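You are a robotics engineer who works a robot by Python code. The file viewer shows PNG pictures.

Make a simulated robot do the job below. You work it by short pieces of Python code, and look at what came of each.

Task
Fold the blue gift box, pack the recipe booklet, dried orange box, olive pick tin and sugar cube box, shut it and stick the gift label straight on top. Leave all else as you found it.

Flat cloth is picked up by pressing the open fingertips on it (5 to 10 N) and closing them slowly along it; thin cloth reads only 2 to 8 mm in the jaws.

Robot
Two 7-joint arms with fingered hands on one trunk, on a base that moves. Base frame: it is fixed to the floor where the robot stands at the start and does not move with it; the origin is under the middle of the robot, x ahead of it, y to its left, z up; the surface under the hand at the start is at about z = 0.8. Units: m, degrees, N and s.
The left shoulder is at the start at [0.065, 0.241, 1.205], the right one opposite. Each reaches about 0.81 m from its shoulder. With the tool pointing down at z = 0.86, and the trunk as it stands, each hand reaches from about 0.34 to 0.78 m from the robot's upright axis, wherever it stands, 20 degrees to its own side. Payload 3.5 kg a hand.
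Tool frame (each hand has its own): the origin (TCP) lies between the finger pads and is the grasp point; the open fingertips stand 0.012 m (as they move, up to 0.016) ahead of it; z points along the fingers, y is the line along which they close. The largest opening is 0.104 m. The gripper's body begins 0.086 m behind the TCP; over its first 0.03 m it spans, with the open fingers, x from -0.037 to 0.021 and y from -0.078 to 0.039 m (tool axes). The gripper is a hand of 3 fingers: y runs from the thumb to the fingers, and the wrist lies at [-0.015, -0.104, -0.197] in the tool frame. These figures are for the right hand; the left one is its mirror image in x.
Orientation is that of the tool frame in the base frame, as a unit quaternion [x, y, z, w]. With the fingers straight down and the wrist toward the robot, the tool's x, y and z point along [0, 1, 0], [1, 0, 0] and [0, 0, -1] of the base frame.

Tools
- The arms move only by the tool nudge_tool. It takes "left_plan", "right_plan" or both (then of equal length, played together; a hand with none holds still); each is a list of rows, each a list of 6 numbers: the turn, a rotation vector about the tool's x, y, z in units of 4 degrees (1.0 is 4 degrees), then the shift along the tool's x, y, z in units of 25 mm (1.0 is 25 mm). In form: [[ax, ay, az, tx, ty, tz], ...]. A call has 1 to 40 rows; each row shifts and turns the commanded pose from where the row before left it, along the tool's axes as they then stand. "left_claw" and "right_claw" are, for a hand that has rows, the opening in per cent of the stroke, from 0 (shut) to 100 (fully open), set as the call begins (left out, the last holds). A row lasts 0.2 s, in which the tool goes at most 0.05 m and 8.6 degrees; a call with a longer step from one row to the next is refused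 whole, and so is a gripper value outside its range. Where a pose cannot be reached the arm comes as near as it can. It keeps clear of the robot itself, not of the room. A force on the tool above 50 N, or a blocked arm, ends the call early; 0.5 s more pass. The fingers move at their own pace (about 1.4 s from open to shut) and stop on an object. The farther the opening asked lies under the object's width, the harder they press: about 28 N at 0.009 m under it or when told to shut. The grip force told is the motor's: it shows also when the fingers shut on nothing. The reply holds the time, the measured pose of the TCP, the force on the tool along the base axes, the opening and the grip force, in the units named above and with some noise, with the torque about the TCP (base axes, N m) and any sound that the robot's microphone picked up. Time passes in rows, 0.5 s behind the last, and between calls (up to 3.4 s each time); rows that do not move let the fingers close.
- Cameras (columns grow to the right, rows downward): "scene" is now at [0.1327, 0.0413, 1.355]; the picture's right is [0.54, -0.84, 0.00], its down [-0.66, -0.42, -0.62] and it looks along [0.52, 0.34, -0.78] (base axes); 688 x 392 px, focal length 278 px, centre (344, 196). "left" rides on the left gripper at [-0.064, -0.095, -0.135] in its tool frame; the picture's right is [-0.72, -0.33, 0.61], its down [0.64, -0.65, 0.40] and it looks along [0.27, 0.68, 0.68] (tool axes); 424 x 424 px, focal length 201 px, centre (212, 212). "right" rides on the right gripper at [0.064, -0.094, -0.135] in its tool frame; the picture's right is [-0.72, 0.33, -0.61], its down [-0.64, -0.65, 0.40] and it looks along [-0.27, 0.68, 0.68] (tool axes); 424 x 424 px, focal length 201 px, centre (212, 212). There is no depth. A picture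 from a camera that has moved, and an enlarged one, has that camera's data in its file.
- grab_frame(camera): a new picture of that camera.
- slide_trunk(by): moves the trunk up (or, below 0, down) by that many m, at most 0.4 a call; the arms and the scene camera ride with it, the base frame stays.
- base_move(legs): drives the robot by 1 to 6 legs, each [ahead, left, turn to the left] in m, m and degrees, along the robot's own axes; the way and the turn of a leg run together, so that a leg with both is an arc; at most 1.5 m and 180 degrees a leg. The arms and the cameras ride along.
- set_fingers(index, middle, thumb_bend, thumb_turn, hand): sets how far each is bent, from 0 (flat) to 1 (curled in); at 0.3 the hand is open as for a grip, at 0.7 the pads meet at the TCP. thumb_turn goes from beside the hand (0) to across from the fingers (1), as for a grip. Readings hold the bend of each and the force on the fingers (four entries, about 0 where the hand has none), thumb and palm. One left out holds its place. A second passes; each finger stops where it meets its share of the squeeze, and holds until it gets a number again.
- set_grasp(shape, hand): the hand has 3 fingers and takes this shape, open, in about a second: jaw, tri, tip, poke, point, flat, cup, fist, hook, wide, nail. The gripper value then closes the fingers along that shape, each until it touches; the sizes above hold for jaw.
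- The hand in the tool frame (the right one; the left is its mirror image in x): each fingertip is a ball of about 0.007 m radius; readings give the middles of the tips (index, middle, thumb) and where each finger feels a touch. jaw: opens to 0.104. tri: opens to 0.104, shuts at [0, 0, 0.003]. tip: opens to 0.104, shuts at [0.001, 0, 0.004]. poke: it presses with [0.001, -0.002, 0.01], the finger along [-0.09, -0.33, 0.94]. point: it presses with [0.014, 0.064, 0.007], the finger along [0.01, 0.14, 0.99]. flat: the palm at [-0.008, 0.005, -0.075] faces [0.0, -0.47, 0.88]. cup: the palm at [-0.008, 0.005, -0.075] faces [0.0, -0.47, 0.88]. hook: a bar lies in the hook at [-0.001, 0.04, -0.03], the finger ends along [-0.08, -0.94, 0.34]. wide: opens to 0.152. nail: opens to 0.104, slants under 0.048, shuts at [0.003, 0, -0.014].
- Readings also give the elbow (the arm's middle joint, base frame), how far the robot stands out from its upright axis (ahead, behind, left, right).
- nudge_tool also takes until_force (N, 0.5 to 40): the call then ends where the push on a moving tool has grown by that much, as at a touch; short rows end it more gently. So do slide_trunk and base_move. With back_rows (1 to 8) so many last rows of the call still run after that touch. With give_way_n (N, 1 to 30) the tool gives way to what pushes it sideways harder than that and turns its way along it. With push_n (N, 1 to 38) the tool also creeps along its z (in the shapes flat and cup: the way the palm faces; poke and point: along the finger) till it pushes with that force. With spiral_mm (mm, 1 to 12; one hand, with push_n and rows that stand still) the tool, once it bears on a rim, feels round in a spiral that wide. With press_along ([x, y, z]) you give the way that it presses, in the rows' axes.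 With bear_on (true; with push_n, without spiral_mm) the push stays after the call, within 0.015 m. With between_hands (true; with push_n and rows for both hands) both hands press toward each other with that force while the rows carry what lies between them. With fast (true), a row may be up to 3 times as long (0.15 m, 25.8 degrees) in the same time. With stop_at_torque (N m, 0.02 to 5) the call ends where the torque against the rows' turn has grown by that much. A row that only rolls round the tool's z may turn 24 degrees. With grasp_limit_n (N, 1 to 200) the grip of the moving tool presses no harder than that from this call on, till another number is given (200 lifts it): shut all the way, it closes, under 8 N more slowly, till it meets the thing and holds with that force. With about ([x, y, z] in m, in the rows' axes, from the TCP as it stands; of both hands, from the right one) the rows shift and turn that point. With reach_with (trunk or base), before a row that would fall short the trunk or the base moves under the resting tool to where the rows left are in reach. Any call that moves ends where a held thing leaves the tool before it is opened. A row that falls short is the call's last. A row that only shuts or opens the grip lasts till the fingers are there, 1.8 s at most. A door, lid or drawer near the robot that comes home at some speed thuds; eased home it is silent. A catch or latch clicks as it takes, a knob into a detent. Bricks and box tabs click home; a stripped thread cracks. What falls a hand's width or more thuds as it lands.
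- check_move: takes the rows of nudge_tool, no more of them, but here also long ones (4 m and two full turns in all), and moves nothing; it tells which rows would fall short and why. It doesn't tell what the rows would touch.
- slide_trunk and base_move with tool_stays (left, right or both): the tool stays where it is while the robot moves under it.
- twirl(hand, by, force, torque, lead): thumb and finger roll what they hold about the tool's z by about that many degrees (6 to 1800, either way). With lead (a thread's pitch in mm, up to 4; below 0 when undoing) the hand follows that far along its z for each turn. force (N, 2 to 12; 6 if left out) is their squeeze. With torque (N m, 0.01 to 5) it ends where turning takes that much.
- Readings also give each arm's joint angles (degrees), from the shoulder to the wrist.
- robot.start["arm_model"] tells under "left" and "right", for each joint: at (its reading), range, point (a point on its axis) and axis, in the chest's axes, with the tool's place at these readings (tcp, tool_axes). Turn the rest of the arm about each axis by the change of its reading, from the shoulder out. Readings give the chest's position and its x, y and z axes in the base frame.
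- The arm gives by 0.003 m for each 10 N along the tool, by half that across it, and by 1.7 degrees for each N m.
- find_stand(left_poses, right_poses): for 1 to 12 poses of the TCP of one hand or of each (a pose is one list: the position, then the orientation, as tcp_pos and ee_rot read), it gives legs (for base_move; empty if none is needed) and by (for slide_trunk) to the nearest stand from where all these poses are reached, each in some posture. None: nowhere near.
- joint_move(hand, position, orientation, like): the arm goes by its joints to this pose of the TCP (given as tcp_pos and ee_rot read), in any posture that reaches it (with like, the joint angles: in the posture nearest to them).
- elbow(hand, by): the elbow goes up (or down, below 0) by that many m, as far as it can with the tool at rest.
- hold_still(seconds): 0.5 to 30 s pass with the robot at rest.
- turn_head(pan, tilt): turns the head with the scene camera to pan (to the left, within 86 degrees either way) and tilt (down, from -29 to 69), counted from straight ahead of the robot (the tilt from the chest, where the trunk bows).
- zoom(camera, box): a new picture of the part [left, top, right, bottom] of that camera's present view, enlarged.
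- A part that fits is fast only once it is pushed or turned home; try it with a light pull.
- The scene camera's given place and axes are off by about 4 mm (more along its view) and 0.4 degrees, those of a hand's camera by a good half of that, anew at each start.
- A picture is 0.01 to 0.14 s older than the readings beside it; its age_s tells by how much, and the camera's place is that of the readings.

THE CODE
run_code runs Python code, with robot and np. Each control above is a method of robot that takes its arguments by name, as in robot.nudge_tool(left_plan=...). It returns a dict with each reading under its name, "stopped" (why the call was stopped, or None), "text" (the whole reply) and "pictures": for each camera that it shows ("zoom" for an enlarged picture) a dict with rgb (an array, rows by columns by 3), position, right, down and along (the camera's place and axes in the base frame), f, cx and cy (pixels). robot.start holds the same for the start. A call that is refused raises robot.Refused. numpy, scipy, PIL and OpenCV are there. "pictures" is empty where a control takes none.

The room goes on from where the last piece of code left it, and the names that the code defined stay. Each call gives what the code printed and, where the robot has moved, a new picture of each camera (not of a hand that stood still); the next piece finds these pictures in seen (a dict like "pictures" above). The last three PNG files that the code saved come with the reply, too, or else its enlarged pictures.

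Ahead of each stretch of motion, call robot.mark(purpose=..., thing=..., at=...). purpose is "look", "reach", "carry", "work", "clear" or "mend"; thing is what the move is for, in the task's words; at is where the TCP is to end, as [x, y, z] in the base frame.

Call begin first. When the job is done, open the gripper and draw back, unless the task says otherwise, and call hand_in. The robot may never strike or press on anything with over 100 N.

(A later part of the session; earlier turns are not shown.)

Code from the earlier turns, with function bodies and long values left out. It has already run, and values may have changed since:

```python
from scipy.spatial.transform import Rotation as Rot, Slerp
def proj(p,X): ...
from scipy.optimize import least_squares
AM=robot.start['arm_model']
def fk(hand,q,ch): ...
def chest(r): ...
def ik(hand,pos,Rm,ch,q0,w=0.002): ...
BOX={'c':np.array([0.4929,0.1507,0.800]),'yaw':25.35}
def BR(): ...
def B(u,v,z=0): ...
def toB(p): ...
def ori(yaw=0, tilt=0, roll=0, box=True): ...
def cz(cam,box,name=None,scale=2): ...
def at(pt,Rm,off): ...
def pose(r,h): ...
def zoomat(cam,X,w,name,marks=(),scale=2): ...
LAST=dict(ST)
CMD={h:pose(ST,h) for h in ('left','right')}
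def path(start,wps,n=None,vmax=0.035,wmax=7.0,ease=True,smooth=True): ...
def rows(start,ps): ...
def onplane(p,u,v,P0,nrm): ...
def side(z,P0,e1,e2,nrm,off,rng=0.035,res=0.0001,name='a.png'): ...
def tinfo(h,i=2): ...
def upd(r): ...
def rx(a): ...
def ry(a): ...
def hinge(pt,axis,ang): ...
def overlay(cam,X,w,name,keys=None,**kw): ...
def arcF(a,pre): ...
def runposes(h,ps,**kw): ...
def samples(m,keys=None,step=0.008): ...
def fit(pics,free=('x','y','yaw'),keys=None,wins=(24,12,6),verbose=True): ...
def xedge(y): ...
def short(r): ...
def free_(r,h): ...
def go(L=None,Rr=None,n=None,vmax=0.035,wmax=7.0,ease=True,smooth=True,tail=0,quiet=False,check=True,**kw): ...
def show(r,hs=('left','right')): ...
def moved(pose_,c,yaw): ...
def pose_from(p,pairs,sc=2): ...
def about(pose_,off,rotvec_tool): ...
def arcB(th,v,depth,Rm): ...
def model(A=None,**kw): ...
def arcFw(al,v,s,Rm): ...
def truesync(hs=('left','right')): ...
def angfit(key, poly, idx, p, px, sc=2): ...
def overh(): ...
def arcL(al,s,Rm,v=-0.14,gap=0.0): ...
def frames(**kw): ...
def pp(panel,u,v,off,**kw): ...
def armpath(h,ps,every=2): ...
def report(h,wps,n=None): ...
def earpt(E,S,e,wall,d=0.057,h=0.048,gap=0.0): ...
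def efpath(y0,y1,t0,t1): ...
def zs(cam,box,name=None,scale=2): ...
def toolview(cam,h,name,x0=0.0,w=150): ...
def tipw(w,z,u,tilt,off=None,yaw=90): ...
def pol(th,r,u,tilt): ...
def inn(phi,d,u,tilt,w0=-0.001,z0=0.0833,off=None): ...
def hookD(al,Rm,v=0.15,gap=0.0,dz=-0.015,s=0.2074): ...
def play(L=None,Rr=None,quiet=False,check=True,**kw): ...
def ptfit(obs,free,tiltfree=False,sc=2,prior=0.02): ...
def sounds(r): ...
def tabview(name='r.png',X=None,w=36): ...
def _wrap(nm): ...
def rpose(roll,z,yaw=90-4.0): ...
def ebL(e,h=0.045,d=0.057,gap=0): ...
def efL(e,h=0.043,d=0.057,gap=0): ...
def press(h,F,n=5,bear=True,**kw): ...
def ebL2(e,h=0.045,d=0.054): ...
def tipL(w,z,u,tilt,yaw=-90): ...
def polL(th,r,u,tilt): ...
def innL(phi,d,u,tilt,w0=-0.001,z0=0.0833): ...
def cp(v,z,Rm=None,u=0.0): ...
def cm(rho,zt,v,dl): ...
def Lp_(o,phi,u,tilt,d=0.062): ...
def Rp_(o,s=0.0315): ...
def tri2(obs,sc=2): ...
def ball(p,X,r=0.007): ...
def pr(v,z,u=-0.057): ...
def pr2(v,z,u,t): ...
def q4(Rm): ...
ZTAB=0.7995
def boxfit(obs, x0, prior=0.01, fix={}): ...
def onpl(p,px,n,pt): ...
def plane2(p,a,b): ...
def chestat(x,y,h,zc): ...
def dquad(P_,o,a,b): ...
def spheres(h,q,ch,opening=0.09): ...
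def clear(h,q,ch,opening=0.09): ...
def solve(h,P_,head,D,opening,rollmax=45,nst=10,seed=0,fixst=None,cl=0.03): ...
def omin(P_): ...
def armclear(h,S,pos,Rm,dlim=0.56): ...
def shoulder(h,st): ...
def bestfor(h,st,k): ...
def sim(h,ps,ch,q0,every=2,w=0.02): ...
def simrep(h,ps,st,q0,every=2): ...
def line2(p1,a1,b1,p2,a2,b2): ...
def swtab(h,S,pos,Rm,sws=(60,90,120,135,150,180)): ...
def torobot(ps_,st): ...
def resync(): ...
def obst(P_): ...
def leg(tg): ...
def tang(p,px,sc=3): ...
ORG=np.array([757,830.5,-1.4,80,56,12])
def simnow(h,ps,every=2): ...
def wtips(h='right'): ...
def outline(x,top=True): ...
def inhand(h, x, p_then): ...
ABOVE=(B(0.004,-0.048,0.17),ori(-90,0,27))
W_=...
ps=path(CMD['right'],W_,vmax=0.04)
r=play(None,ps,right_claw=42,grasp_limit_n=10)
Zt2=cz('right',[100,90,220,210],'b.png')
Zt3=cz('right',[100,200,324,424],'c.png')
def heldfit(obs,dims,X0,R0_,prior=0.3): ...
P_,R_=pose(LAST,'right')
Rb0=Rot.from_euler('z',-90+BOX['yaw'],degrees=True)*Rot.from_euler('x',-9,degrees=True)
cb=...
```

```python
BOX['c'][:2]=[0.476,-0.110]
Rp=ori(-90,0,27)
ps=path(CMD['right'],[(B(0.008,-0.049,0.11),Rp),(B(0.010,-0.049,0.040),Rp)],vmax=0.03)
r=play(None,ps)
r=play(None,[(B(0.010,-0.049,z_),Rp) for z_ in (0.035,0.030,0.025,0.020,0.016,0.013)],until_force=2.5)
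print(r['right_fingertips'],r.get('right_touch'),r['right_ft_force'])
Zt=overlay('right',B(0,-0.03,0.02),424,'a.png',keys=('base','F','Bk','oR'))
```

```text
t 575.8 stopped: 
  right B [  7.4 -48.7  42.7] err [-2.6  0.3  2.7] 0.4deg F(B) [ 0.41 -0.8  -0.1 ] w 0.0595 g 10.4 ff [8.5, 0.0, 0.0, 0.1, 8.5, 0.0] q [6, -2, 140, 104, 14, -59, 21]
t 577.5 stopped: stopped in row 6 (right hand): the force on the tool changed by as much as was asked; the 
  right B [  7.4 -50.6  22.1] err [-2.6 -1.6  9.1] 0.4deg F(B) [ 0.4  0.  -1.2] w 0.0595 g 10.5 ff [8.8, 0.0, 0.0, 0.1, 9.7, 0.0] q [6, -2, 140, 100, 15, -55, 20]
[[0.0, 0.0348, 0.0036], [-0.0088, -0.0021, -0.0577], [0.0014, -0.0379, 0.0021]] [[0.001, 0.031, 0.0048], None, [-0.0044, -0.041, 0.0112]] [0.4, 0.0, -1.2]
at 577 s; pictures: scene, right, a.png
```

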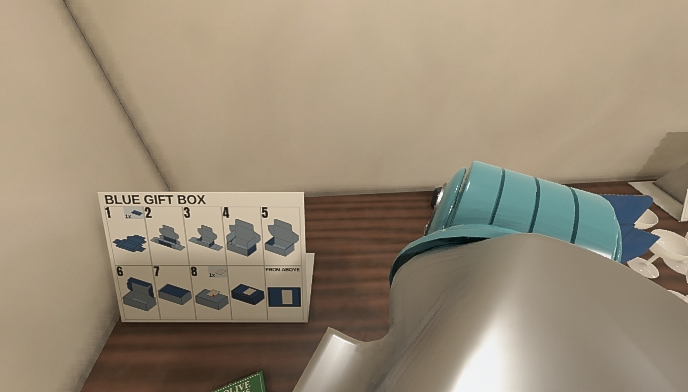

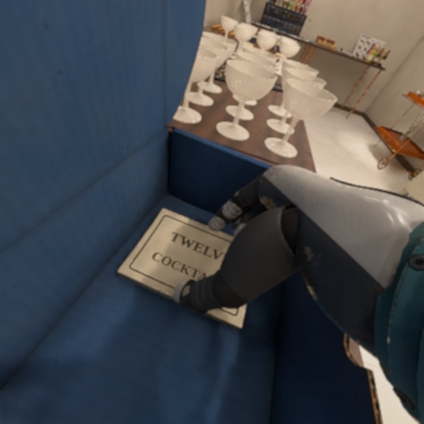

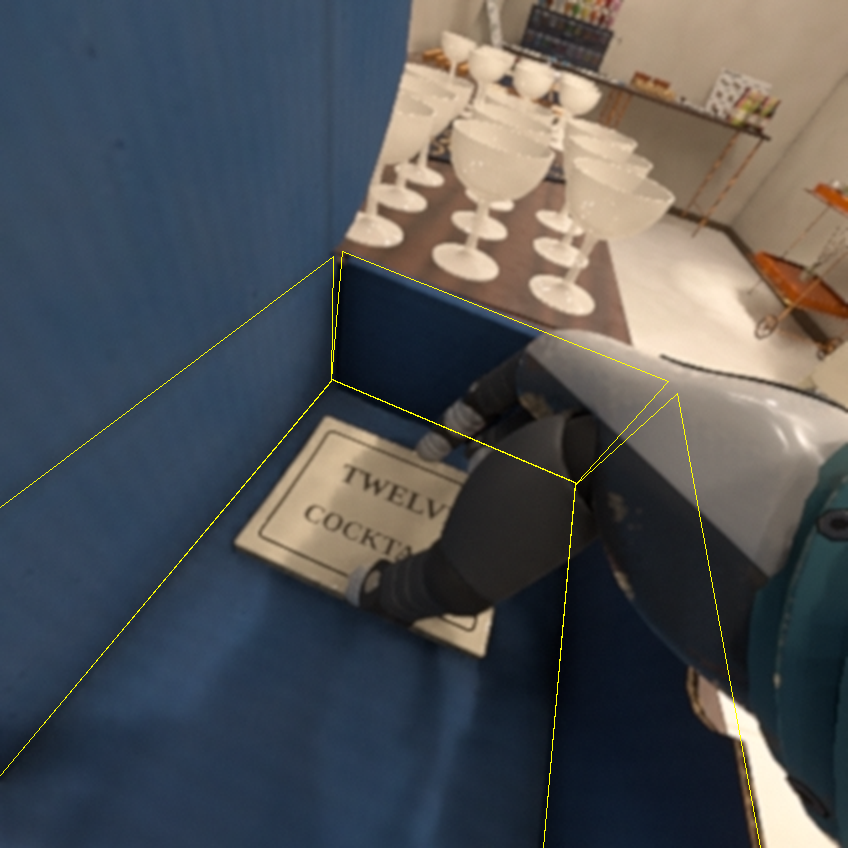

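```python
truesync(('right',)); p0,R_=CMD['right']; print(np.round(toB(p0)*1000,1))
ENT=(np.array([0.775,0.58,1.11]),ori(80,12,0,box=False))
up_=[(p0+[0,0,-0.001],R_)]*2+[(p0+[0,0,0.004],R_)]+path((p0+[0,0,0.004],R_),[(B(0.004,-0.045,0.15),R_)],vmax=0.04)
robot.mark(purpose='clear',thing='recipe booklet',at=up_[-1][0].tolist())
W_=[(B(0.008,-0.04,0.325),ori(-75,0,24)),(np.array([0.66,0.0,1.165]),ori(-25,0,18,box=False)),(np.array([0.77,0.32,1.15]),ori(35,6,8,box=False)),ENT]
ps=path(up_[-1],W_,vmax=0.043,wmax=7.4); print(len(up_),len(ps))
print(robot.check_move(right_plan=rows(CMD['right'],up_+ps))['text'])
simnow('right',up_+ps,4)
r=play(None,up_,right_claw=82)
Zt=overlay('right',B(0,-0.03,0.02),424,'a.png',keys=('base','F','Bk','oR'))
```

```text
[  7.9 -49.8  22. ]
8 30
every row is in reach
right fingertips at the last pose, as now bent (base frame): [[0.781, 0.614, 1.113], [0.781, 0.564, 1.166], [0.768, 0.544, 1.099]]
[ 0.483 -0.16   0.821] [  2  -6 134 100  15 -53  27] el [0.29 0.21 0.98] wr [ 0.38 -0.05  0.99] ep0 (263, 'board', 'upper')
[ 0.481 -0.157  0.905] [ -2  -7 133 115  15 -69  34] el [0.28 0.19 0.99] wr [ 0.38 -0.05  1.07] ep0 (286, 'board', 'upper')
[ 0.48  -0.155  1.015] [-16  -5 132 127  24 -90  41] el [0.25 0.13 1.01] wr [ 0.37 -0.06  1.18] ep0 (352, 'board', 'upper')
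[ 0.487 -0.147  1.131] [ -43   -2  134  126   51 -101   47] el [0.22 0.02 1.09] wr [ 0.37 -0.08  1.31] ep0 (360, 'board', 'upper')
[ 0.581 -0.079  1.158] [-51   9 125 123  62 -99  42] el [ 0.26 -0.02  1.13] wr [ 0.45 -0.06  1.34] ep0 (360, 'board', 'upper')
[0.674 0.023 1.165] [-51  26 114 119  66 -97  36] el [ 0.36 -0.03  1.14] wr [ 0.55 -0.01  1.35] ep0 (245, 'back', 'hand')
[0.735 0.157 1.16 ] [-44  41  97 118  66 -92  28] el [ 0.44 -0.01  1.15] wr [0.62 0.08 1.34] ep0 (161, 'back', 'hand')
[0.769 0.309 1.151] [-38  59  75 111  69 -81  21] el [0.52 0.04 1.18] wr [0.69 0.21 1.33] ep0 (107, 'back', 'hand')
[0.774 0.456 1.133] [-35  80  52  98  83 -55   6] el [0.58 0.09 1.25] wr [0.73 0.32 1.31] ep0 (90, 'back', 'hand')
[0.775 0.58  1.11 ] [-58 108  51  75 124 -35 -31] el [0.61 0.2  1.32] wr [0.76 0.44 1.28] ep0 (79, 'back', 'hand')
t 579.4 stopped: 
  right B [  3.9 -44.5 150.8] err [-0.1  0.5  0.8] 0.3deg F(B) [ 1.1   0.01 -0.8 ] w 0.0877 g 0.0 ff [0.0, 0.1, 0.0, 0.0, 0.0, 0.0] q [4, 4, 142, 122, 11, -82, 23]
at 579 s; pictures: scene, right, a.png
```

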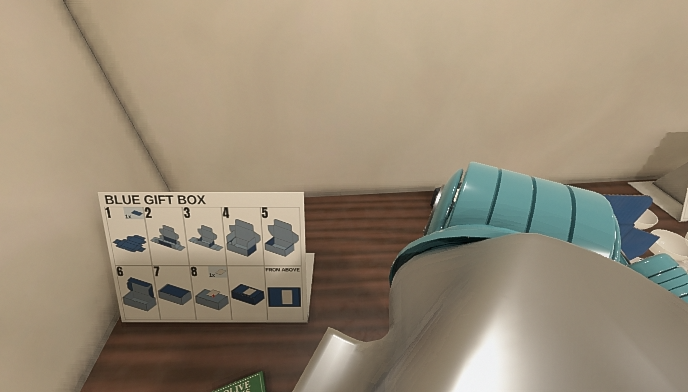

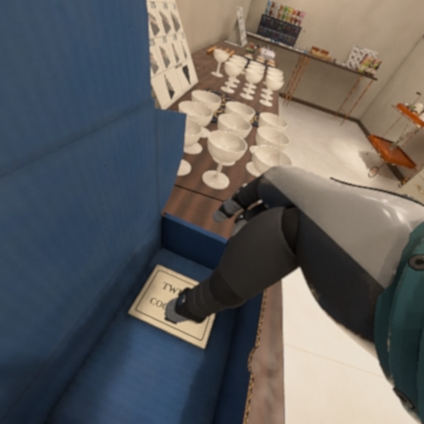

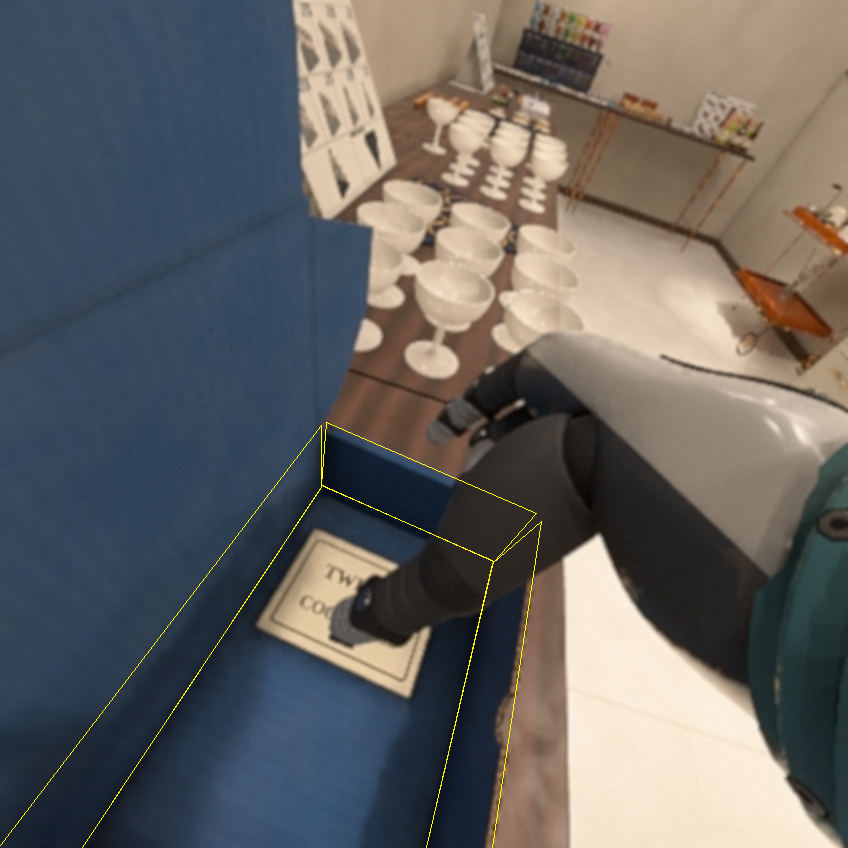

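```python
robot.mark(purpose='reach',thing='dried orange box',at=ENT[0].tolist())
r=play(None,path(CMD['right'],W_,vmax=0.043,wmax=7.4)); print(r['right_elbow'])
def trunksim(dz,h='right'):
    q=np.array(LAST[h+'_joint angles']); P_,R_=pose(LAST,h); st=LAST['robot x, y, heading']; z0=LAST['chest position'][2]
    for d in np.linspace(0,dz,5):
        ch=chestat(st[0],st[1],st[2],z0+d); q,ep,er,pts=ik(h,P_+[0,0,d],R_,ch,q,w=0.02); print(round(d,3),np.round(q).astype(int),np.round(pts[3],2),[(round(d*1000),a,b) for d,a,b in clear(h,q,ch) if b not in('fing','thumb')][0])
trunksim(-0.19)
```

```text
t 585.8 stopped: 
  right B [292.5 692.9 308.8] err [ 0.5 -0.1 -1.2] 0.4deg F(B) [-0.29 -1.   -0.8 ] w 0.0877 g 0.0 ff [0.0, 0.0, 0.0, 0.0, 0.0, 0.0] q [-55, 109, 47, 75, 126, -34, -32]
[0.6134, 0.2056, 1.327]
0.0 [-52 109  42  74 131 -34 -35] [0.61 0.21 1.33] (78, 'back', 'hand')
-0.048 [-45 107  38  78 129 -33 -33] [0.61 0.21 1.28] (78, 'back', 'hand')
-0.095 [-39 105  35  81 125 -34 -31] [0.62 0.21 1.23] (73, 'board', 'cam')
-0.143 [-33 101  33  85 120 -35 -28] [0.62 0.2  1.18] (53, 'board', 'cam')
-0.19 [-27  98  32  87 115 -37 -25] [0.62 0.2  1.12] (59, 'board', 'cam')
at 586 s; pictures: scene, right
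```

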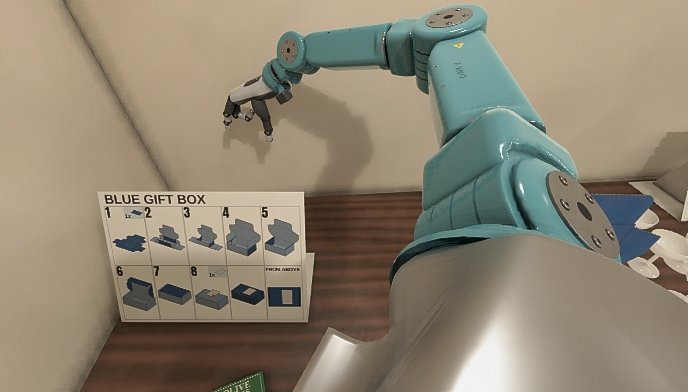

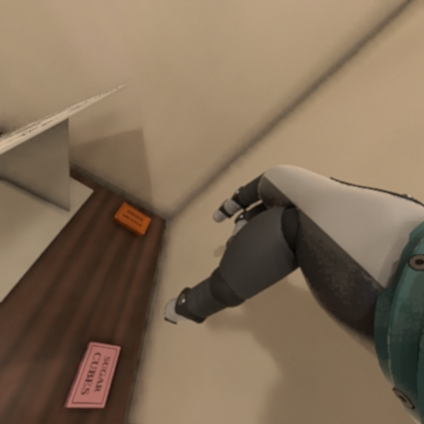

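```python
r=upd(robot.slide_trunk(by=-0.18)); resync(); print(r['stopped'],r['right_tcp_pos'],r['right_elbow'],r['right_joint angles'],r['chest position'])
r=upd(robot.set_grasp(shape='flat',hand='right')); print(r['right_fingertips'],r['right_bend'],wtips())
Zi=zoomat('right',[0.757,0.78,0.81],260,'a.png',[outline(ORG)]+list(wtips()))
```

```text
None [0.7748, 0.5794, 0.9303] [0.6249, 0.1938, 1.1284] [-24.3, 97.5, 31.0, 89.2, 113.1, -36.9, -22.8] [0.1147, 0.3724, 1.1062]
[[0.0113, 0.0937, -0.0208], [-0.0111, 0.0991, -0.0117], [0.0455, 0.0524, -0.0438]] [0.01, 0.05, 0.34, 0.21] [[0.7795 0.6679 0.9694]
 [0.8028 0.671  0.9615]
 [0.7379 0.6295 0.9835]]
at 590 s; pictures: scene, right, left, a.png
```

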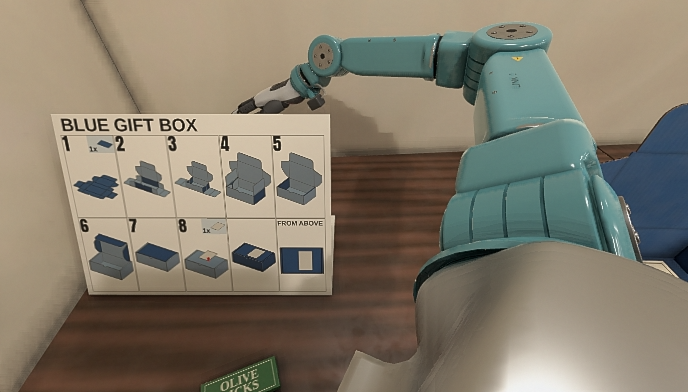

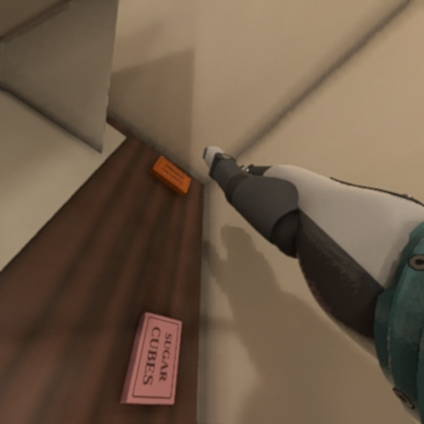

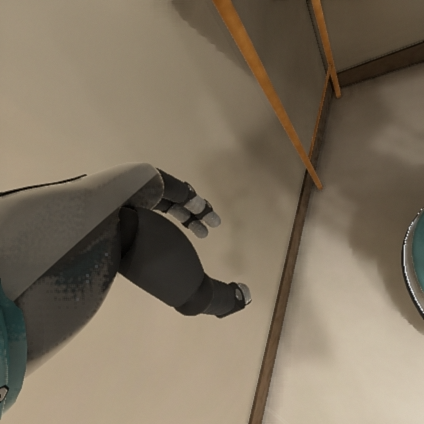

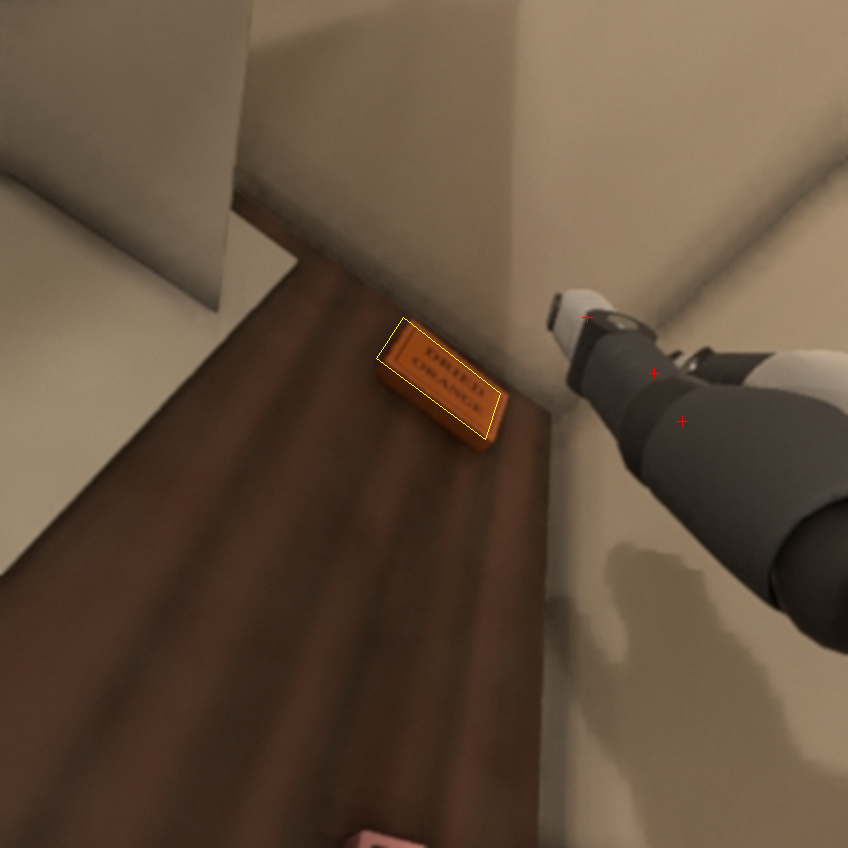

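```python
MF=np.array([-0.0111,0.100,-0.013]); ch=chest(LAST)
def tryp(ps,q0=None):
    q=np.array(LAST['right_joint angles'] if q0 is None else q0); worst=(1,)
    for p,Rm in ps:
        q,ep,er,pts=ik('right',p,Rm,ch,q,w=0.02); c=[x for x in clear('right',q,ch) if x[2] not in('fing','thumb')][0]; worst=min(worst,c)
    return np.round(q).astype(int).tolist(),np.round(pts[3],2).tolist(),np.round(pts[5],3).tolist(),round(ep*1000),(round(worst[0]*1000),)+worst[1:]
for hd in (78,86,94):
    for tl in (12,18):
        for rl in (0,):
            Rm=ori(hd,tl,rl,box=False); Gd=at([0.761,0.815,0.8185],Rm,MF)
            ps=path(CMD['right'],[(Gd[0]+[0.005,-0.06,0.045],Rm),(Gd[0]+[0,0,0.012],Rm),Gd])[::2]+[Gd]
            print(hd,tl,rl,tryp(ps),'heel',round((Gd[0]+Rm@[0,-0.078,-0.10])[2]-ZTAB,3))
```

```text
78 12 0 ([-66, 131, 38, 73, 152, -4, -40], [0.63, 0.37, 1.12], [0.714, 0.581, 0.957], 1, (-5, 'board', 'fore')) heel 0.067
78 18 0 ([-65, 135, 26, 73, 95, 13, 24], [0.62, 0.39, 1.12], [0.713, 0.568, 0.931], 0, (-11, 'board', 'fore')) heel 0.047
86 12 0 ([-66, 130, 39, 69, 164, -12, -58], [0.63, 0.37, 1.12], [0.733, 0.58, 0.969], 10, (2, 'board', 'fore')) heel 0.067
86 18 0 ([-66, 128, 39, 73, 164, -5, -59], [0.63, 0.36, 1.12], [0.719, 0.573, 0.96], 20, (0, 'board', 'fore')) heel 0.047
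94 12 0 ([-66, 130, 40, 65, 164, -19, -65], [0.63, 0.37, 1.12], [0.748, 0.579, 0.981], 21, (7, 'board', 'fore')) heel 0.067
94 18 0 ([-66, 128, 41, 70, 164, -13, -66], [0.63, 0.36, 1.12], [0.736, 0.572, 0.973], 31, (6, 'board', 'fore')) heel 0.047
at 590 s; pictures: none, as the robot has not moved
```

```python
def ikel(h,pos,Rm,ch,q0,ez):
    rg=np.array(AM[h]['range'])
    def f(q):
        p,Rt,pts=fk(h,q,ch); return np.r_[(p-pos)*100,Rot.from_matrix(Rt.T@Rm).as_rotvec()*20,(pts[3][2]-ez)*50]
    return least_squares(f,np.clip(q0,rg[:,0]+.1,rg[:,1]-.1),bounds=(rg[:,0],rg[:,1])).x
P_,R_=pose(LAST,'right'); q=np.array(LAST['right_joint angles'])
for ez in (1.08,1.04,1.0,0.96):
    q=ikel('right',P_,R_,ch,q,ez); print('elbow',np.round(fk('right',q,ch)[2][3],2),np.round(q))
    for hd,tl in ((80,12),(86,12),(86,18),(92,18)):
        Rm=ori(hd,tl,0,box=False); Gd=at([0.761,0.815,0.8185],Rm,MF)
        ps=path(CMD['right'],[(Gd[0]+[0.005,-0.06,0.045],Rm),(Gd[0]+[0,0,0.012],Rm),Gd])
        print('   ',hd,tl,tryp(ps,q))
```

```text
elbow [0.63 0.19 1.11] [-66.  94.  78.  90. 106. -41. -20.]
    80 12 ([-66, 131, 38, 71, 164, -6, -53], [0.63, 0.37, 1.12], [0.72, 0.581, 0.96], 3, (-2, 'board', 'fore'))
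    86 12 ([-66, 130, 39, 69, 164, -12, -58], [0.63, 0.37, 1.12], [0.733, 0.58, 0.969], 10, (2, 'board', 'fore'))
    86 18 ([-66, 128, 39, 73, 164, -5, -59], [0.63, 0.36, 1.12], [0.719, 0.573, 0.96], 20, (0, 'board', 'fore'))
    92 18 ([-66, 128, 41, 71, 164, -11, -64], [0.63, 0.36, 1.12], [0.732, 0.572, 0.97], 28, (5, 'board', 'fore'))
elbow [0.63 0.19 1.1 ] [-66.  93.  77.  90. 105. -41. -20.]
    80 12 ([-66, 131, 38, 71, 164, -6, -53], [0.63, 0.37, 1.12], [0.72, 0.581, 0.96], 3, (-2, 'board', 'fore'))
    86 12 ([-66, 130, 39, 69, 164, -12, -58], [0.63, 0.37, 1.12], [0.733, 0.58, 0.969], 10, (2, 'board', 'fore'))
    86 18 ([-66, 128, 39, 73, 164, -5, -59], [0.63, 0.36, 1.12], [0.719, 0.573, 0.96], 20, (0, 'board', 'fore'))
    92 18 ([-66, 128, 41, 71, 164, -11, -64], [0.63, 0.36, 1.12], [0.732, 0.572, 0.97], 28, (5, 'board', 'fore'))
elbow [0.63 0.18 1.1 ] [-66.  93.  77.  91. 105. -40. -20.]
    80 12 ([-66, 131, 38, 71, 164, -6, -53], [0.63, 0.37, 1.12], [0.72, 0.581, 0.96], 3, (-2, 'board', 'fore'))
    86 12 ([-66, 130, 39, 69, 164, -12, -58], [0.63, 0.37, 1.12], [0.733, 0.58, 0.969], 10, (2, 'board', 'fore'))
    86 18 ([-66, 128, 39, 73, 164, -5, -59], [0.63, 0.36, 1.12], [0.719, 0.573, 0.96], 20, (0, 'board', 'fore'))
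    92 18 ([-66, 128, 41, 71, 164, -11, -64], [0.63, 0.36, 1.12], [0.732, 0.572, 0.97], 28, (5, 'board', 'fore'))
elbow [0.62 0.18 1.1 ] [-66.  92.  77.  92. 105. -39. -20.]
    80 12 ([-66, 131, 38, 71, 164, -6, -53], [0.63, 0.37, 1.12], [0.72, 0.581, 0.96], 3, (-2, 'board', 'fore'))
    86 12 ([-66, 130, 39, 69, 164, -12, -58], [0.63, 0.37, 1.12], [0.733, 0.58, 0.969], 10, (2, 'board', 'fore'))
    86 18 ([-66, 128, 39, 73, 164, -5, -59], [0.63, 0.36, 1.12], [0.719, 0.573, 0.96], 20, (0, 'board', 'fore'))
    92 18 ([-66, 128, 41, 71, 164, -11, -64], [0.63, 0.36, 1.12], [0.732, 0.572, 0.97], 28, (5, 'board', 'fore'))
at 590 s; pictures: none, as the robot has not moved
```

```python
q_now=np.array(LAST['right_joint angles'])
for hd,tl in ((80,12),(86,12),(86,16)):
    Rm=ori(hd,tl,0,box=False); Gd=at([0.761,0.815,0.8185],Rm,MF); MID=(Gd[0]+[0.012,-0.075,0.055],Rm)
    for ez in (1.02,0.98):
        qm=ikel('right',MID[0],Rm,ch,[50,58,-30,85,75,-45,10],ez)
        tr=[]
        for t in np.linspace(0,1,6):
            q=q_now+(qm-q_now)*t; p,Rt,pts=fk('right',q,ch); c=[x for x in clear('right',q,ch) if x[2] not in('fing','thumb')][0]
            tr.append((np.round(p+Rt@MF,2).tolist(),round(c[0]*1000),c[2]))
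        print(hd,tl,ez,np.round(MID[0],3),np.round(qm).astype(int),tr)
        print('     ',tryp(path(MID,[(Gd[0]+[0,0,0.012],Rm),Gd]),qm))
```

```text
80 12 1.02 [0.746 0.648 0.84 ] [ 54  69 -42  86  82 -41 -11] [([0.8, 0.67, 0.96], 55, 'cam'), ([0.84, 0.64, 0.94], 58, 'hand'), ([0.85, 0.62, 0.92], 52, 'hand'), ([0.84, 0.64, 0.89], 59, 'hand'), ([0.81, 0.68, 0.87], 76, 'hand'), ([0.77, 0.74, 0.87], 52, 'cam')]
      ([60, 52, -46, 70, 74, -40, -13], [0.61, 0.32, 0.98], [0.724, 0.58, 0.956], 0, (19, 'prop', 'cam'))
80 12 0.98 [0.746 0.648 0.84 ] [ 43  61 -21  86  74 -51 -13] [([0.8, 0.67, 0.96], 55, 'cam'), ([0.84, 0.63, 0.95], 57, 'hand'), ([0.85, 0.62, 0.92], 51, 'hand'), ([0.84, 0.63, 0.89], 57, 'hand'), ([0.81, 0.68, 0.87], 74, 'hand'), ([0.77, 0.74, 0.87], 52, 'cam')]
      ([53, 46, -29, 70, 66, -48, -17], [0.59, 0.33, 0.95], [0.724, 0.58, 0.956], 0, (19, 'prop', 'cam'))
86 12 1.02 [0.755 0.646 0.84 ] [ 57  67 -43  79  94 -44 -27] [([0.8, 0.67, 0.96], 55, 'cam'), ([0.84, 0.63, 0.95], 54, 'hand'), ([0.85, 0.62, 0.92], 45, 'hand'), ([0.84, 0.64, 0.89], 50, 'hand'), ([0.81, 0.68, 0.87], 66, 'hand'), ([0.77, 0.74, 0.87], 64, 'fore')]
      ([62, 51, -46, 62, 86, -42, -31], [0.61, 0.33, 0.98], [0.748, 0.577, 0.956], 0, (36, 'board', 'fore'))
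86 12 0.98 [0.755 0.646 0.84 ] [ 46  60 -21  79  82 -54 -27] [([0.8, 0.67, 0.96], 55, 'cam'), ([0.84, 0.63, 0.95], 53, 'hand'), ([0.86, 0.61, 0.92], 43, 'hand'), ([0.85, 0.63, 0.89], 47, 'hand'), ([0.82, 0.68, 0.87], 63, 'hand'), ([0.77, 0.74, 0.87], 65, 'fore')]
      ([55, 45, -28, 62, 75, -50, -32], [0.6, 0.34, 0.95], [0.748, 0.577, 0.956], 0, (32, 'board', 'fore'))
86 16 1.02 [0.755 0.648 0.833] [ 55  69 -45  79  99 -37 -31] [([0.8, 0.67, 0.96], 55, 'cam'), ([0.84, 0.64, 0.95], 54, 'hand'), ([0.85, 0.62, 0.92], 46, 'hand'), ([0.84, 0.64, 0.89], 51, 'hand'), ([0.81, 0.68, 0.88], 67, 'hand'), ([0.77, 0.74, 0.87], 65, 'cam')]
      ([60, 51, -47, 63, 92, -37, -35], [0.61, 0.33, 0.98], [0.748, 0.568, 0.939], 0, (33, 'prop', 'cam'))
86 16 0.98 [0.755 0.648 0.833] [ 43  61 -22  79  87 -47 -31] [([0.8, 0.67, 0.96], 55, 'cam'), ([0.84, 0.63, 0.95], 53, 'hand'), ([0.85, 0.62, 0.92], 44, 'hand'), ([0.85, 0.63, 0.9], 48, 'hand'), ([0.82, 0.68, 0.88], 64, 'hand'), ([0.77, 0.74, 0.87], 65, 'cam')]
      ([53, 45, -28, 63, 80, -45, -36], [0.59, 0.33, 0.95], [0.748, 0.568, 0.939], 0, (33, 'prop', 'cam'))
at 590 s; pictures: none, as the robot has not moved
```

```python
Rm=ori(85,13,0,box=False); Gd=at([0.761,0.816,0.8185],Rm,MF); MID=(Gd[0]+[0.002,-0.075,0.06],Rm)
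qm=ikel('right',MID[0],Rm,ch,[50,58,-30,85,75,-45,10],1.025)
print(np.round(qm), max((lambda a:(a[0]+a[1]@MF)[0])(fk('right',q_now+(qm-q_now)*t,ch)) for t in np.linspace(0,1,21)))
robot.mark(purpose='reach',thing='dried orange box',at=Gd[0].tolist())
r=upd(robot.joint_move(hand='right',position=MID[0].tolist(),orientation=q4(Rm),like=[float(a) for a in qm])); resync()
print(r['time_s'],r['stopped'],r['right_tcp_pos'],r['right_elbow'],r['right_joint angles'],r['right_ft_force'],r['chest position'],r['right_fingertips'],wtips())
Zi=zoomat('right',[0.757,0.80,0.81],220,'a.png',[outline(ORG)]+list(wtips()))
```

```text
[ 56.  69. -45.  83.  92. -41. -22.] 0.844323932031371
592.6 None [0.7445, 0.6478, 0.8443] [0.6268, 0.2467, 1.0212] [54.7, 68.8, -42.3, 83.1, 91.2, -41.7, -21.9] [-0.3, 0.6, -0.3] [0.1149, 0.3727, 1.1062] [[0.0102, 0.0951, -0.024], [-0.012, 0.1059, -0.0195], [0.0401, 0.0561, -0.0472]] [[0.7422 0.7355 0.8893]
 [0.7653 0.7451 0.8872]
 [0.7087 0.6951 0.9032]]
at 593 s; pictures: scene, right, a.png
```

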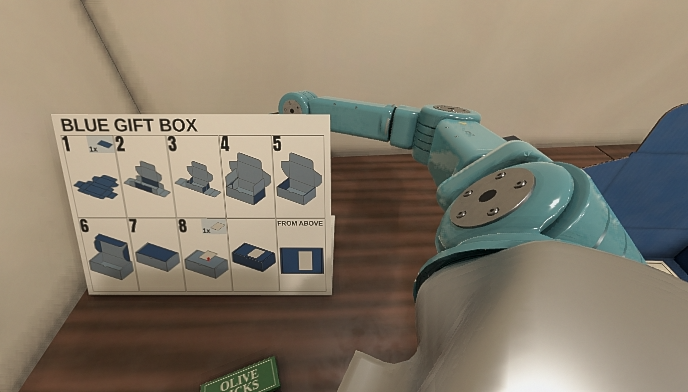

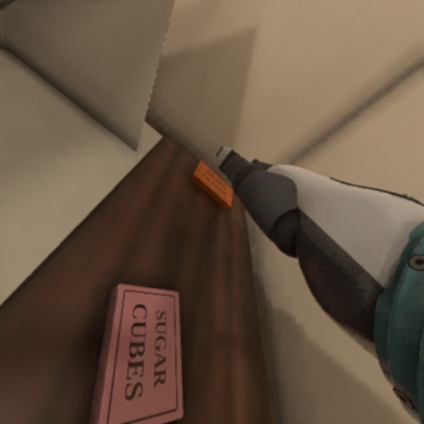

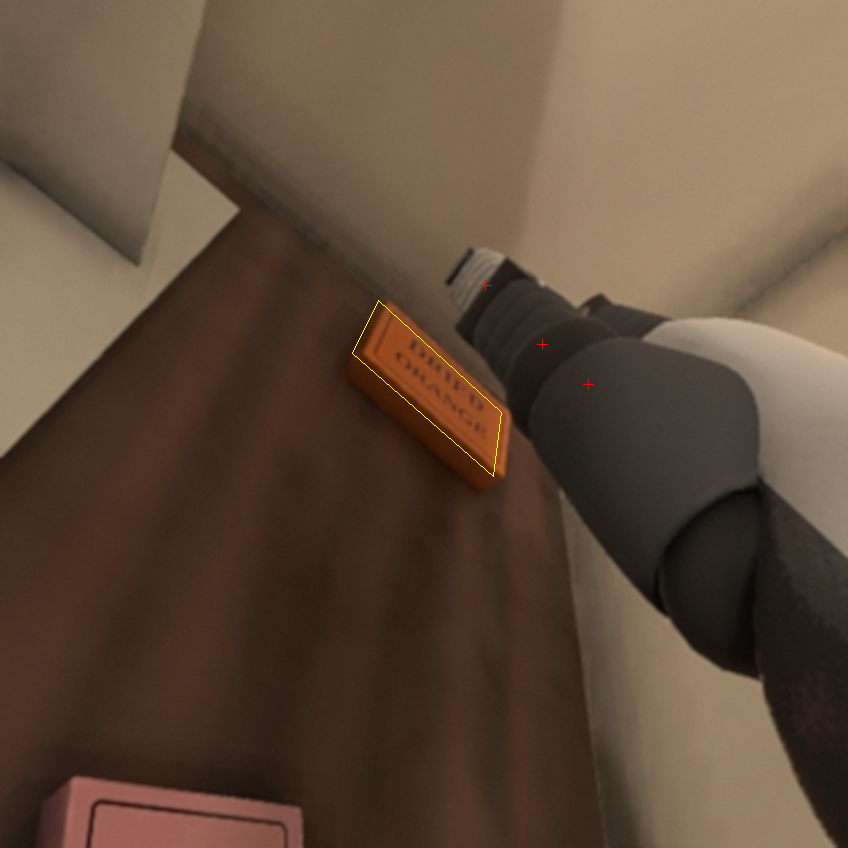

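```python
FT2=(np.array(LAST['right_fingertips'][0])+np.array(LAST['right_fingertips'][1]))/2
Rm=ori(85,13,-4,box=False); Gd=at([0.760,0.821,0.8185],Rm,FT2)
print(np.round(np.array(LAST['right_fingertips'])@Rm.T+Gd[0],4))
ps=path(CMD['right'],[(Gd[0]+[0,-0.015,0.025],Rm),(Gd[0]+[0,0,0.009],Rm)],vmax=0.028)
print(tryp(ps+[Gd]))
r=play(None,ps); print(r['right_elbow'],wtips(),[(round(d*1000),a,b) for d,a,b in clear('right',r['right_joint angles'],chest(r))[:4]])
r=play(None,[(Gd[0]+[0,0,d],Rm) for d in (0.005,0.002,-0.001,-0.004,-0.007)],until_force=2.5)
print(wtips(),r.get('right_touch'),r['right_ft_force'])
Zi=zoomat('right',[0.757,0.80,0.81],220,'a.png',[outline(ORG)]+list(wtips()))
```

```text
[[0.7484 0.8162 0.8187]
 [0.7716 0.8258 0.8183]
 [0.714  0.7759 0.8304]]
([62, 49, -46, 61, 82, -39, -31], [0.61, 0.34, 0.98], [0.745, 0.582, 0.944], 0, (33, 'board', 'fore'))
t 594.3 stopped: 
  right B [268.9 841.  -17.9] err [-0.6  0.1 -1.6] 0.3deg F(B) [ 0.81 -0.59  0.3 ] w 0.096 g 0.1 ff [0.1, 0.0, 0.1, 0.0, 0.1, 0.0] q [62, 49, -46, 62, 81, -40, -30]
[0.6092, 0.3405, 0.9772] [[0.7472 0.8163 0.8259]
 [0.7704 0.826  0.8256]
 [0.7129 0.7758 0.8376]] [(33, 'board', 'fore'), (35, 'board', 'fore'), (36, 'prop', 'cam'), (40, 'board', 'fore')]
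t 595.7 stopped: stopped in row 5 (right hand): the force on the tool changed by as much as was asked; the 
  right B [269.7 842.1 -25.7] err [0.1 1.2 6.6] 0.5deg F(B) [-0.1 -0.1  1.3] w 0.096 g 0.0 ff [0.4, 1.5, 0.0, 0.1, 0.1, 0.0] q [61, 49, -45, 61, 82, -39, -31]
[[0.7466 0.8179 0.8194]
 [0.7698 0.8279 0.8196]
 [0.7136 0.7767 0.8299]] [[0.0117, 0.0953, -0.0186], [-0.0099, 0.106, -0.0141], None] [-0.1, -0.1, 1.3]
at 596 s; pictures: scene, right, a.png
```

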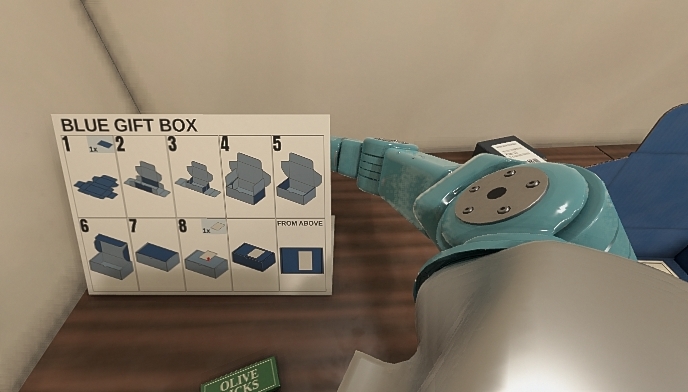

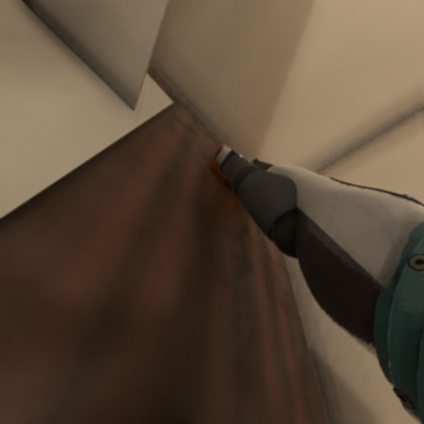

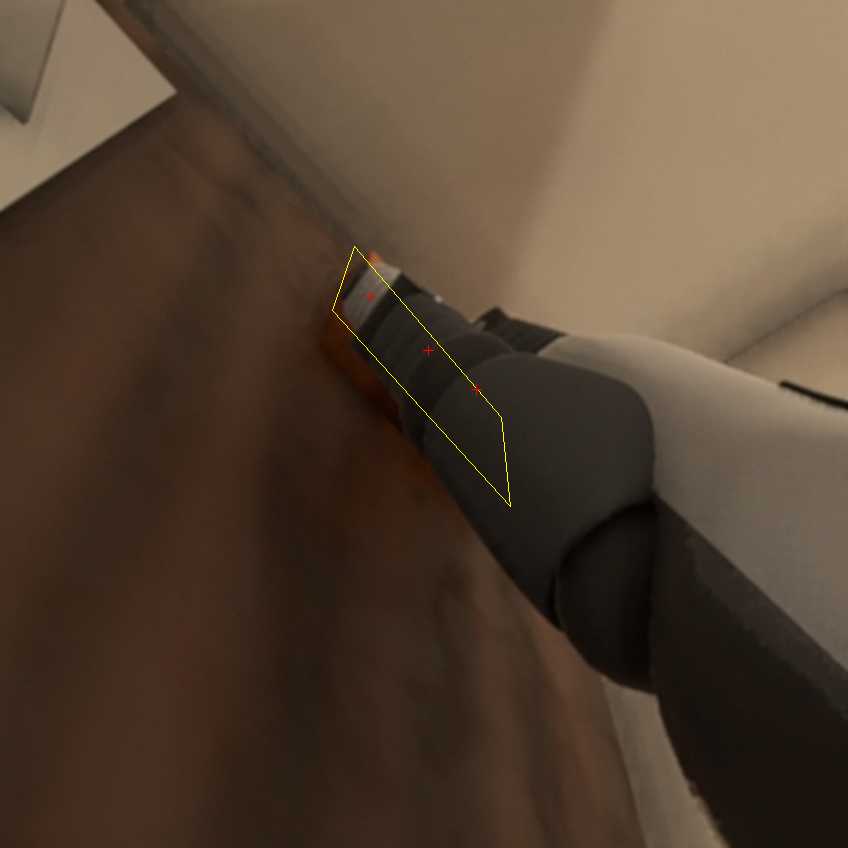

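```python
truesync(('right',)); p0,R_=CMD['right']
DR=np.array([-0.002,-0.155,0]); ps=path((p0,R_),[(p0+DR,R_)],n=11)
Rg=ori(88.6,0,3,box=False); Gpre=(np.array([0.757,0.6755,0.85]),Rg)
simnow('right',ps+path(ps[-1],[(p0+DR+[0,0.01,0.04],R_),Gpre,(Gpre[0]-[0,0,0.04],Rg)]),3)
robot.mark(purpose='carry',thing='dried orange box',at=(p0+DR).tolist())
dn=R_.T@np.array([0,0,-1.])
r=play(None,[(p0,R_)]*2+ps,push_n=4,press_along=[float(x) for x in dn])
truesync(('right',)); print(wtips(),r.get('right_touch'),r['right_ft_force'],r['right_elbow'])
O2=ORG.copy(); O2[:2]+=DR[:2]*1000
Zi=zoomat('right',[0.757,0.66,0.81],300,'a.png',[outline(O2)])
```

```text
[0.753 0.691 0.774] [ 56  56 -44  70  83 -37 -29] el [0.61 0.3  0.98] wr [0.74 0.55 0.94] ep0 (32, 'prop', 'cam')
[0.753 0.643 0.774] [ 48  65 -43  79  88 -33 -28] el [0.62 0.25 0.99] wr [0.74 0.5  0.94] ep0 (32, 'prop', 'cam')
[0.752 0.594 0.774] [ 38  74 -41  86  97 -27 -32] el [0.62 0.21 1.02] wr [0.74 0.45 0.94] ep0 (41, 'prop', 'cam')
[0.752 0.575 0.79 ] [ 35  80 -39  89 102 -26 -33] el [0.62 0.19 1.04] wr [0.74 0.43 0.96] ep0 (57, 'prop', 'cam')
[0.756 0.653 0.844] [ 65  62 -46  72  88 -56 -26] el [0.63 0.29 1.02] wr [0.77 0.53 1.03] ep0 (48, 'board', 'fore')
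[0.757 0.676 0.81 ] [ 70  52 -48  57  87 -61 -32] el [0.62 0.34 1.01] wr [0.78 0.57 1.01] ep0 (31, 'board', 'fore')
t 598.8 stopped: 
  right B [268.8 686.8 -25.6] err [-0.2  1.   0.6] 0.8deg F(B) [-0.12  1.9   4.7 ] w 0.0001 g 0.1 ff [0.7, 3.4, 0.1, 0.0, 0.0, 0.0] q [31, 78, -36, 88, 103, -24, -37]
[[0.7436 0.6633 0.8211]
 [0.7667 0.6726 0.8202]
 [0.7111 0.6212 0.8302]] [[0.0132, 0.0949, -0.0189], [-0.0098, 0.1045, -0.0144], None] [-0.1, 1.9, 4.7] [0.6197, 0.1928, 1.0315]
at 599 s; pictures: scene, right, a.png
```

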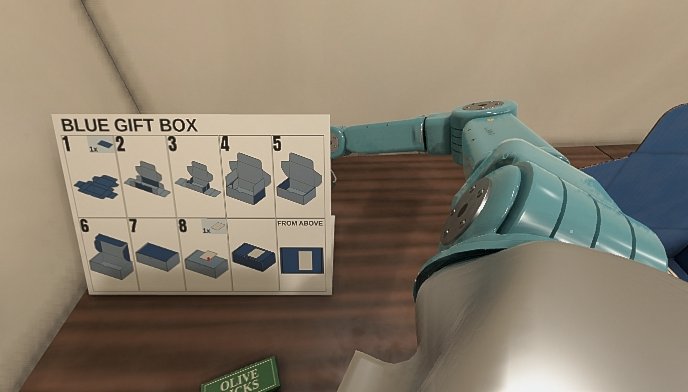

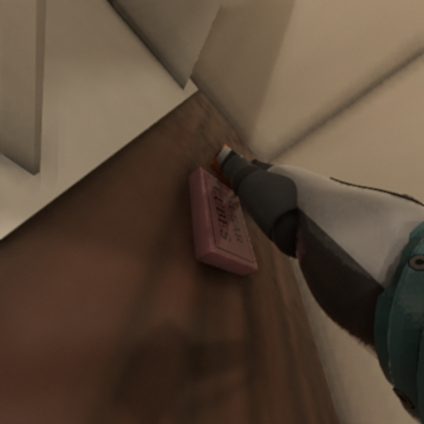

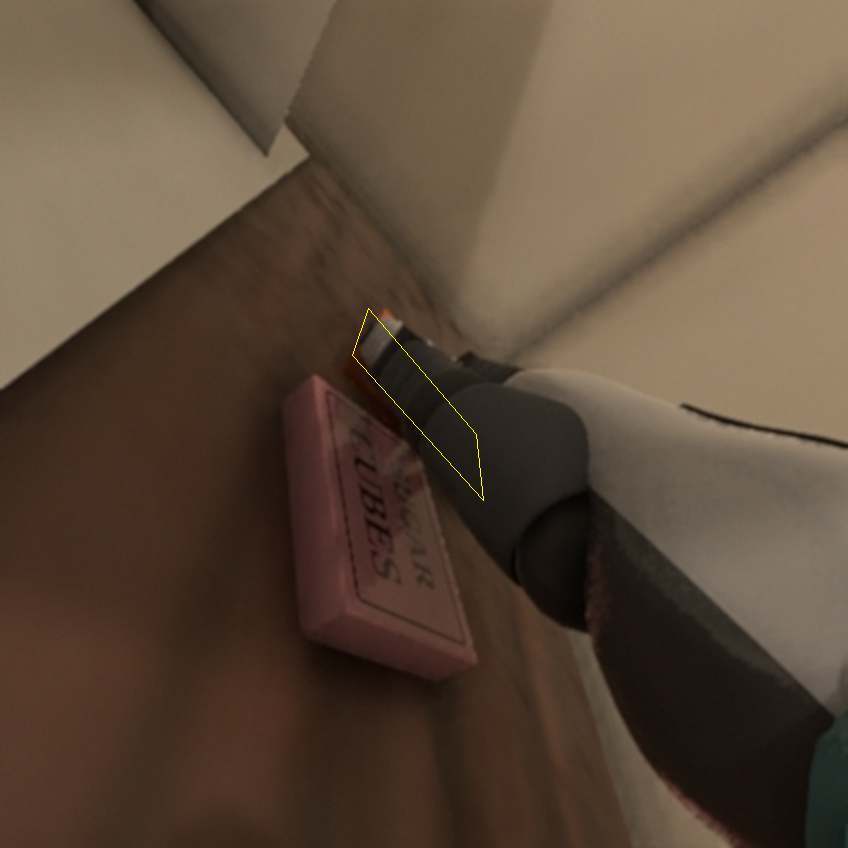

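```python
p0,R_=CMD['right']; Gpre=(np.array([0.756,0.668,0.848]),Rg)
robot.mark(purpose='reach',thing='dried orange box',at=[0.757,0.675,0.812])
ps=path((p0,R_),[(p0+[0,0.002,0.02],R_),(p0+[0,0.04,0.06],ori(87,6,0,box=False)),Gpre],vmax=0.03)
r=play(None,ps)
Zi=zoomat('right',[0.757,0.675,0.81],300,'a.png',[outline(O2)])
Zi_=Zi
r=upd(robot.set_grasp(shape='jaw',hand='right')); print(r['right_fingertips'],r['right_elbow'])
```

```text
t 600.8 stopped: 
  right B [272.5 782.4  49.6] err [0.4 1.6 1.6] 0.1deg F(B) [-0.19 -0.5   0.  ] w 0.0961 g 0.1 ff [0.0, 0.0, 0.0, 0.0, 0.0, 0.0] q [70, 54, -41, 62, 83, -68, -29]
[[0.0061, 0.0605, 0.0015], [-0.0113, 0.0647, 0.0043], [0.0118, -0.0512, 0.0037]] [0.6241, 0.3309, 1.0138]
at 602 s; pictures: scene, right, a.png
```

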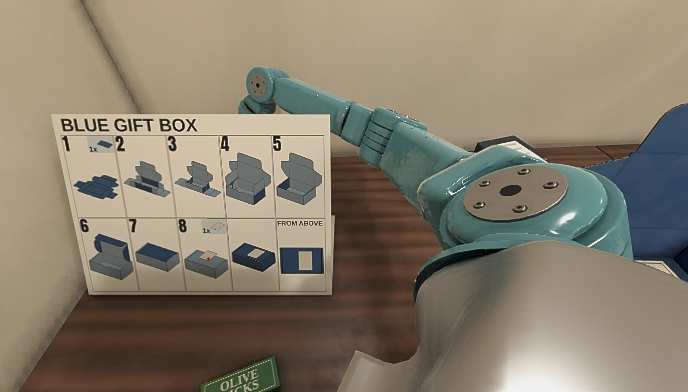

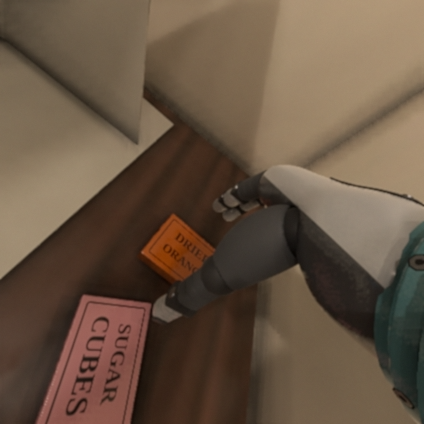

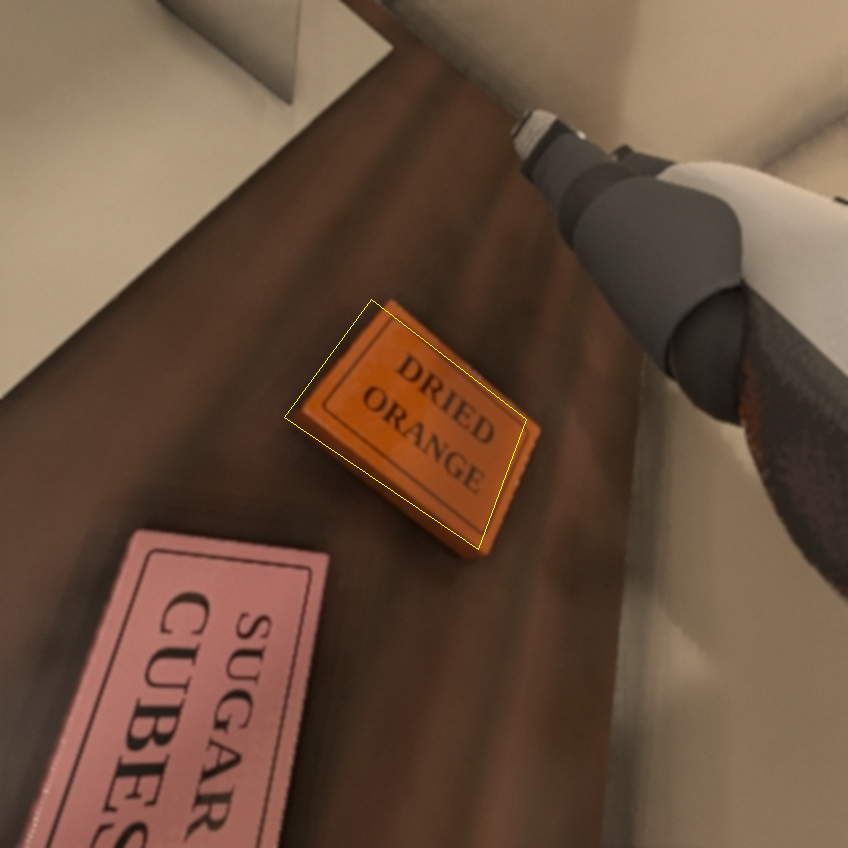

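```python
O3=boxfit([(Zi_,(1,1,1),(541,429)),(Zi_,(-1,1,1),(390,298)),(Zi_,(-1,-1,1),(299,412)),(Zi_,(1,-1,1),(488,552))],O2,fix=('a','b','h'))
Rg=ori(90+O3[2],0,3,box=False); G=(np.array([O3[0]/1000+0.0005,O3[1]/1000,0.8135]),Rg)
ps=path(CMD['right'],[(G[0]+[0,0,0.015],Rg),G],n=5); print(tryp(ps))
r=play(None,ps,right_claw=75); print(wtips(),r['right_ft_force'],r.get('right_touch'))
r=upd(robot.nudge_tool(right_plan=[[0.]*6]*2,right_claw=35,grasp_limit_n=12)); show(r,['right']); print(wtips(),r['right_fingertips'],r.get('right_touch'))
Zi=zoomat('right',G[0],260,'a.png',[outline(O3)]); PO=pose(LAST,'right')
```

```text
{'x': 759.9, 'y': 678.1, 'yaw': -4.3, 'a': 80.1, 'b': 56.0, 'h': 12.0} [-3, -2, 0, 4, 3, 0, -1, 1]
([68, 51, -42, 58, 82, -62, -29], [0.62, 0.34, 1.0], [0.778, 0.572, 1.01], 0, (29, 'board', 'fore'))
t 603.5 stopped: 
  right B [276.6 791.1  13.8] err [0.2 0.2 0.3] 0.4deg F(B) [ 0.79  1.11 -0.3 ] w 0.0779 g 0.0 ff [0.1, 0.0, 0.0, 0.0, 0.1, 0.0] q [68, 50, -41, 58, 81, -63, -29]
[[0.7576 0.7221 0.8098]
 [0.7743 0.7227 0.809 ]
 [0.7572 0.6348 0.8101]] [0.8, 1.1, -0.3] None
t 604.9 stopped: 
  right B [276.5 791.3  14. ] err [0.1 0.4 0.5] 0.3deg Fmean(B) [ 0.14  0.05 -0.03] w 0.0488 g 11.9 ff [7.5, 4.8, 0.1, 0.0, 12.0, 0.0] q [68, 50, -41, 58, 81, -63, -29]
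[[0.7556 0.7092 0.81  ]
 [0.7736 0.7088 0.8087]
 [0.7573 0.644  0.811 ]] [[0.0068, 0.0303, 0.0044], [-0.0112, 0.0311, 0.0048], [0.0006, -0.0346, 0.003]] [[0.0051, 0.0256, 0.0039], [-0.011, 0.0258, 0.0045], [-0.0003, -0.0296, 0.003]]
at 605 s; pictures: scene, right, a.png
```

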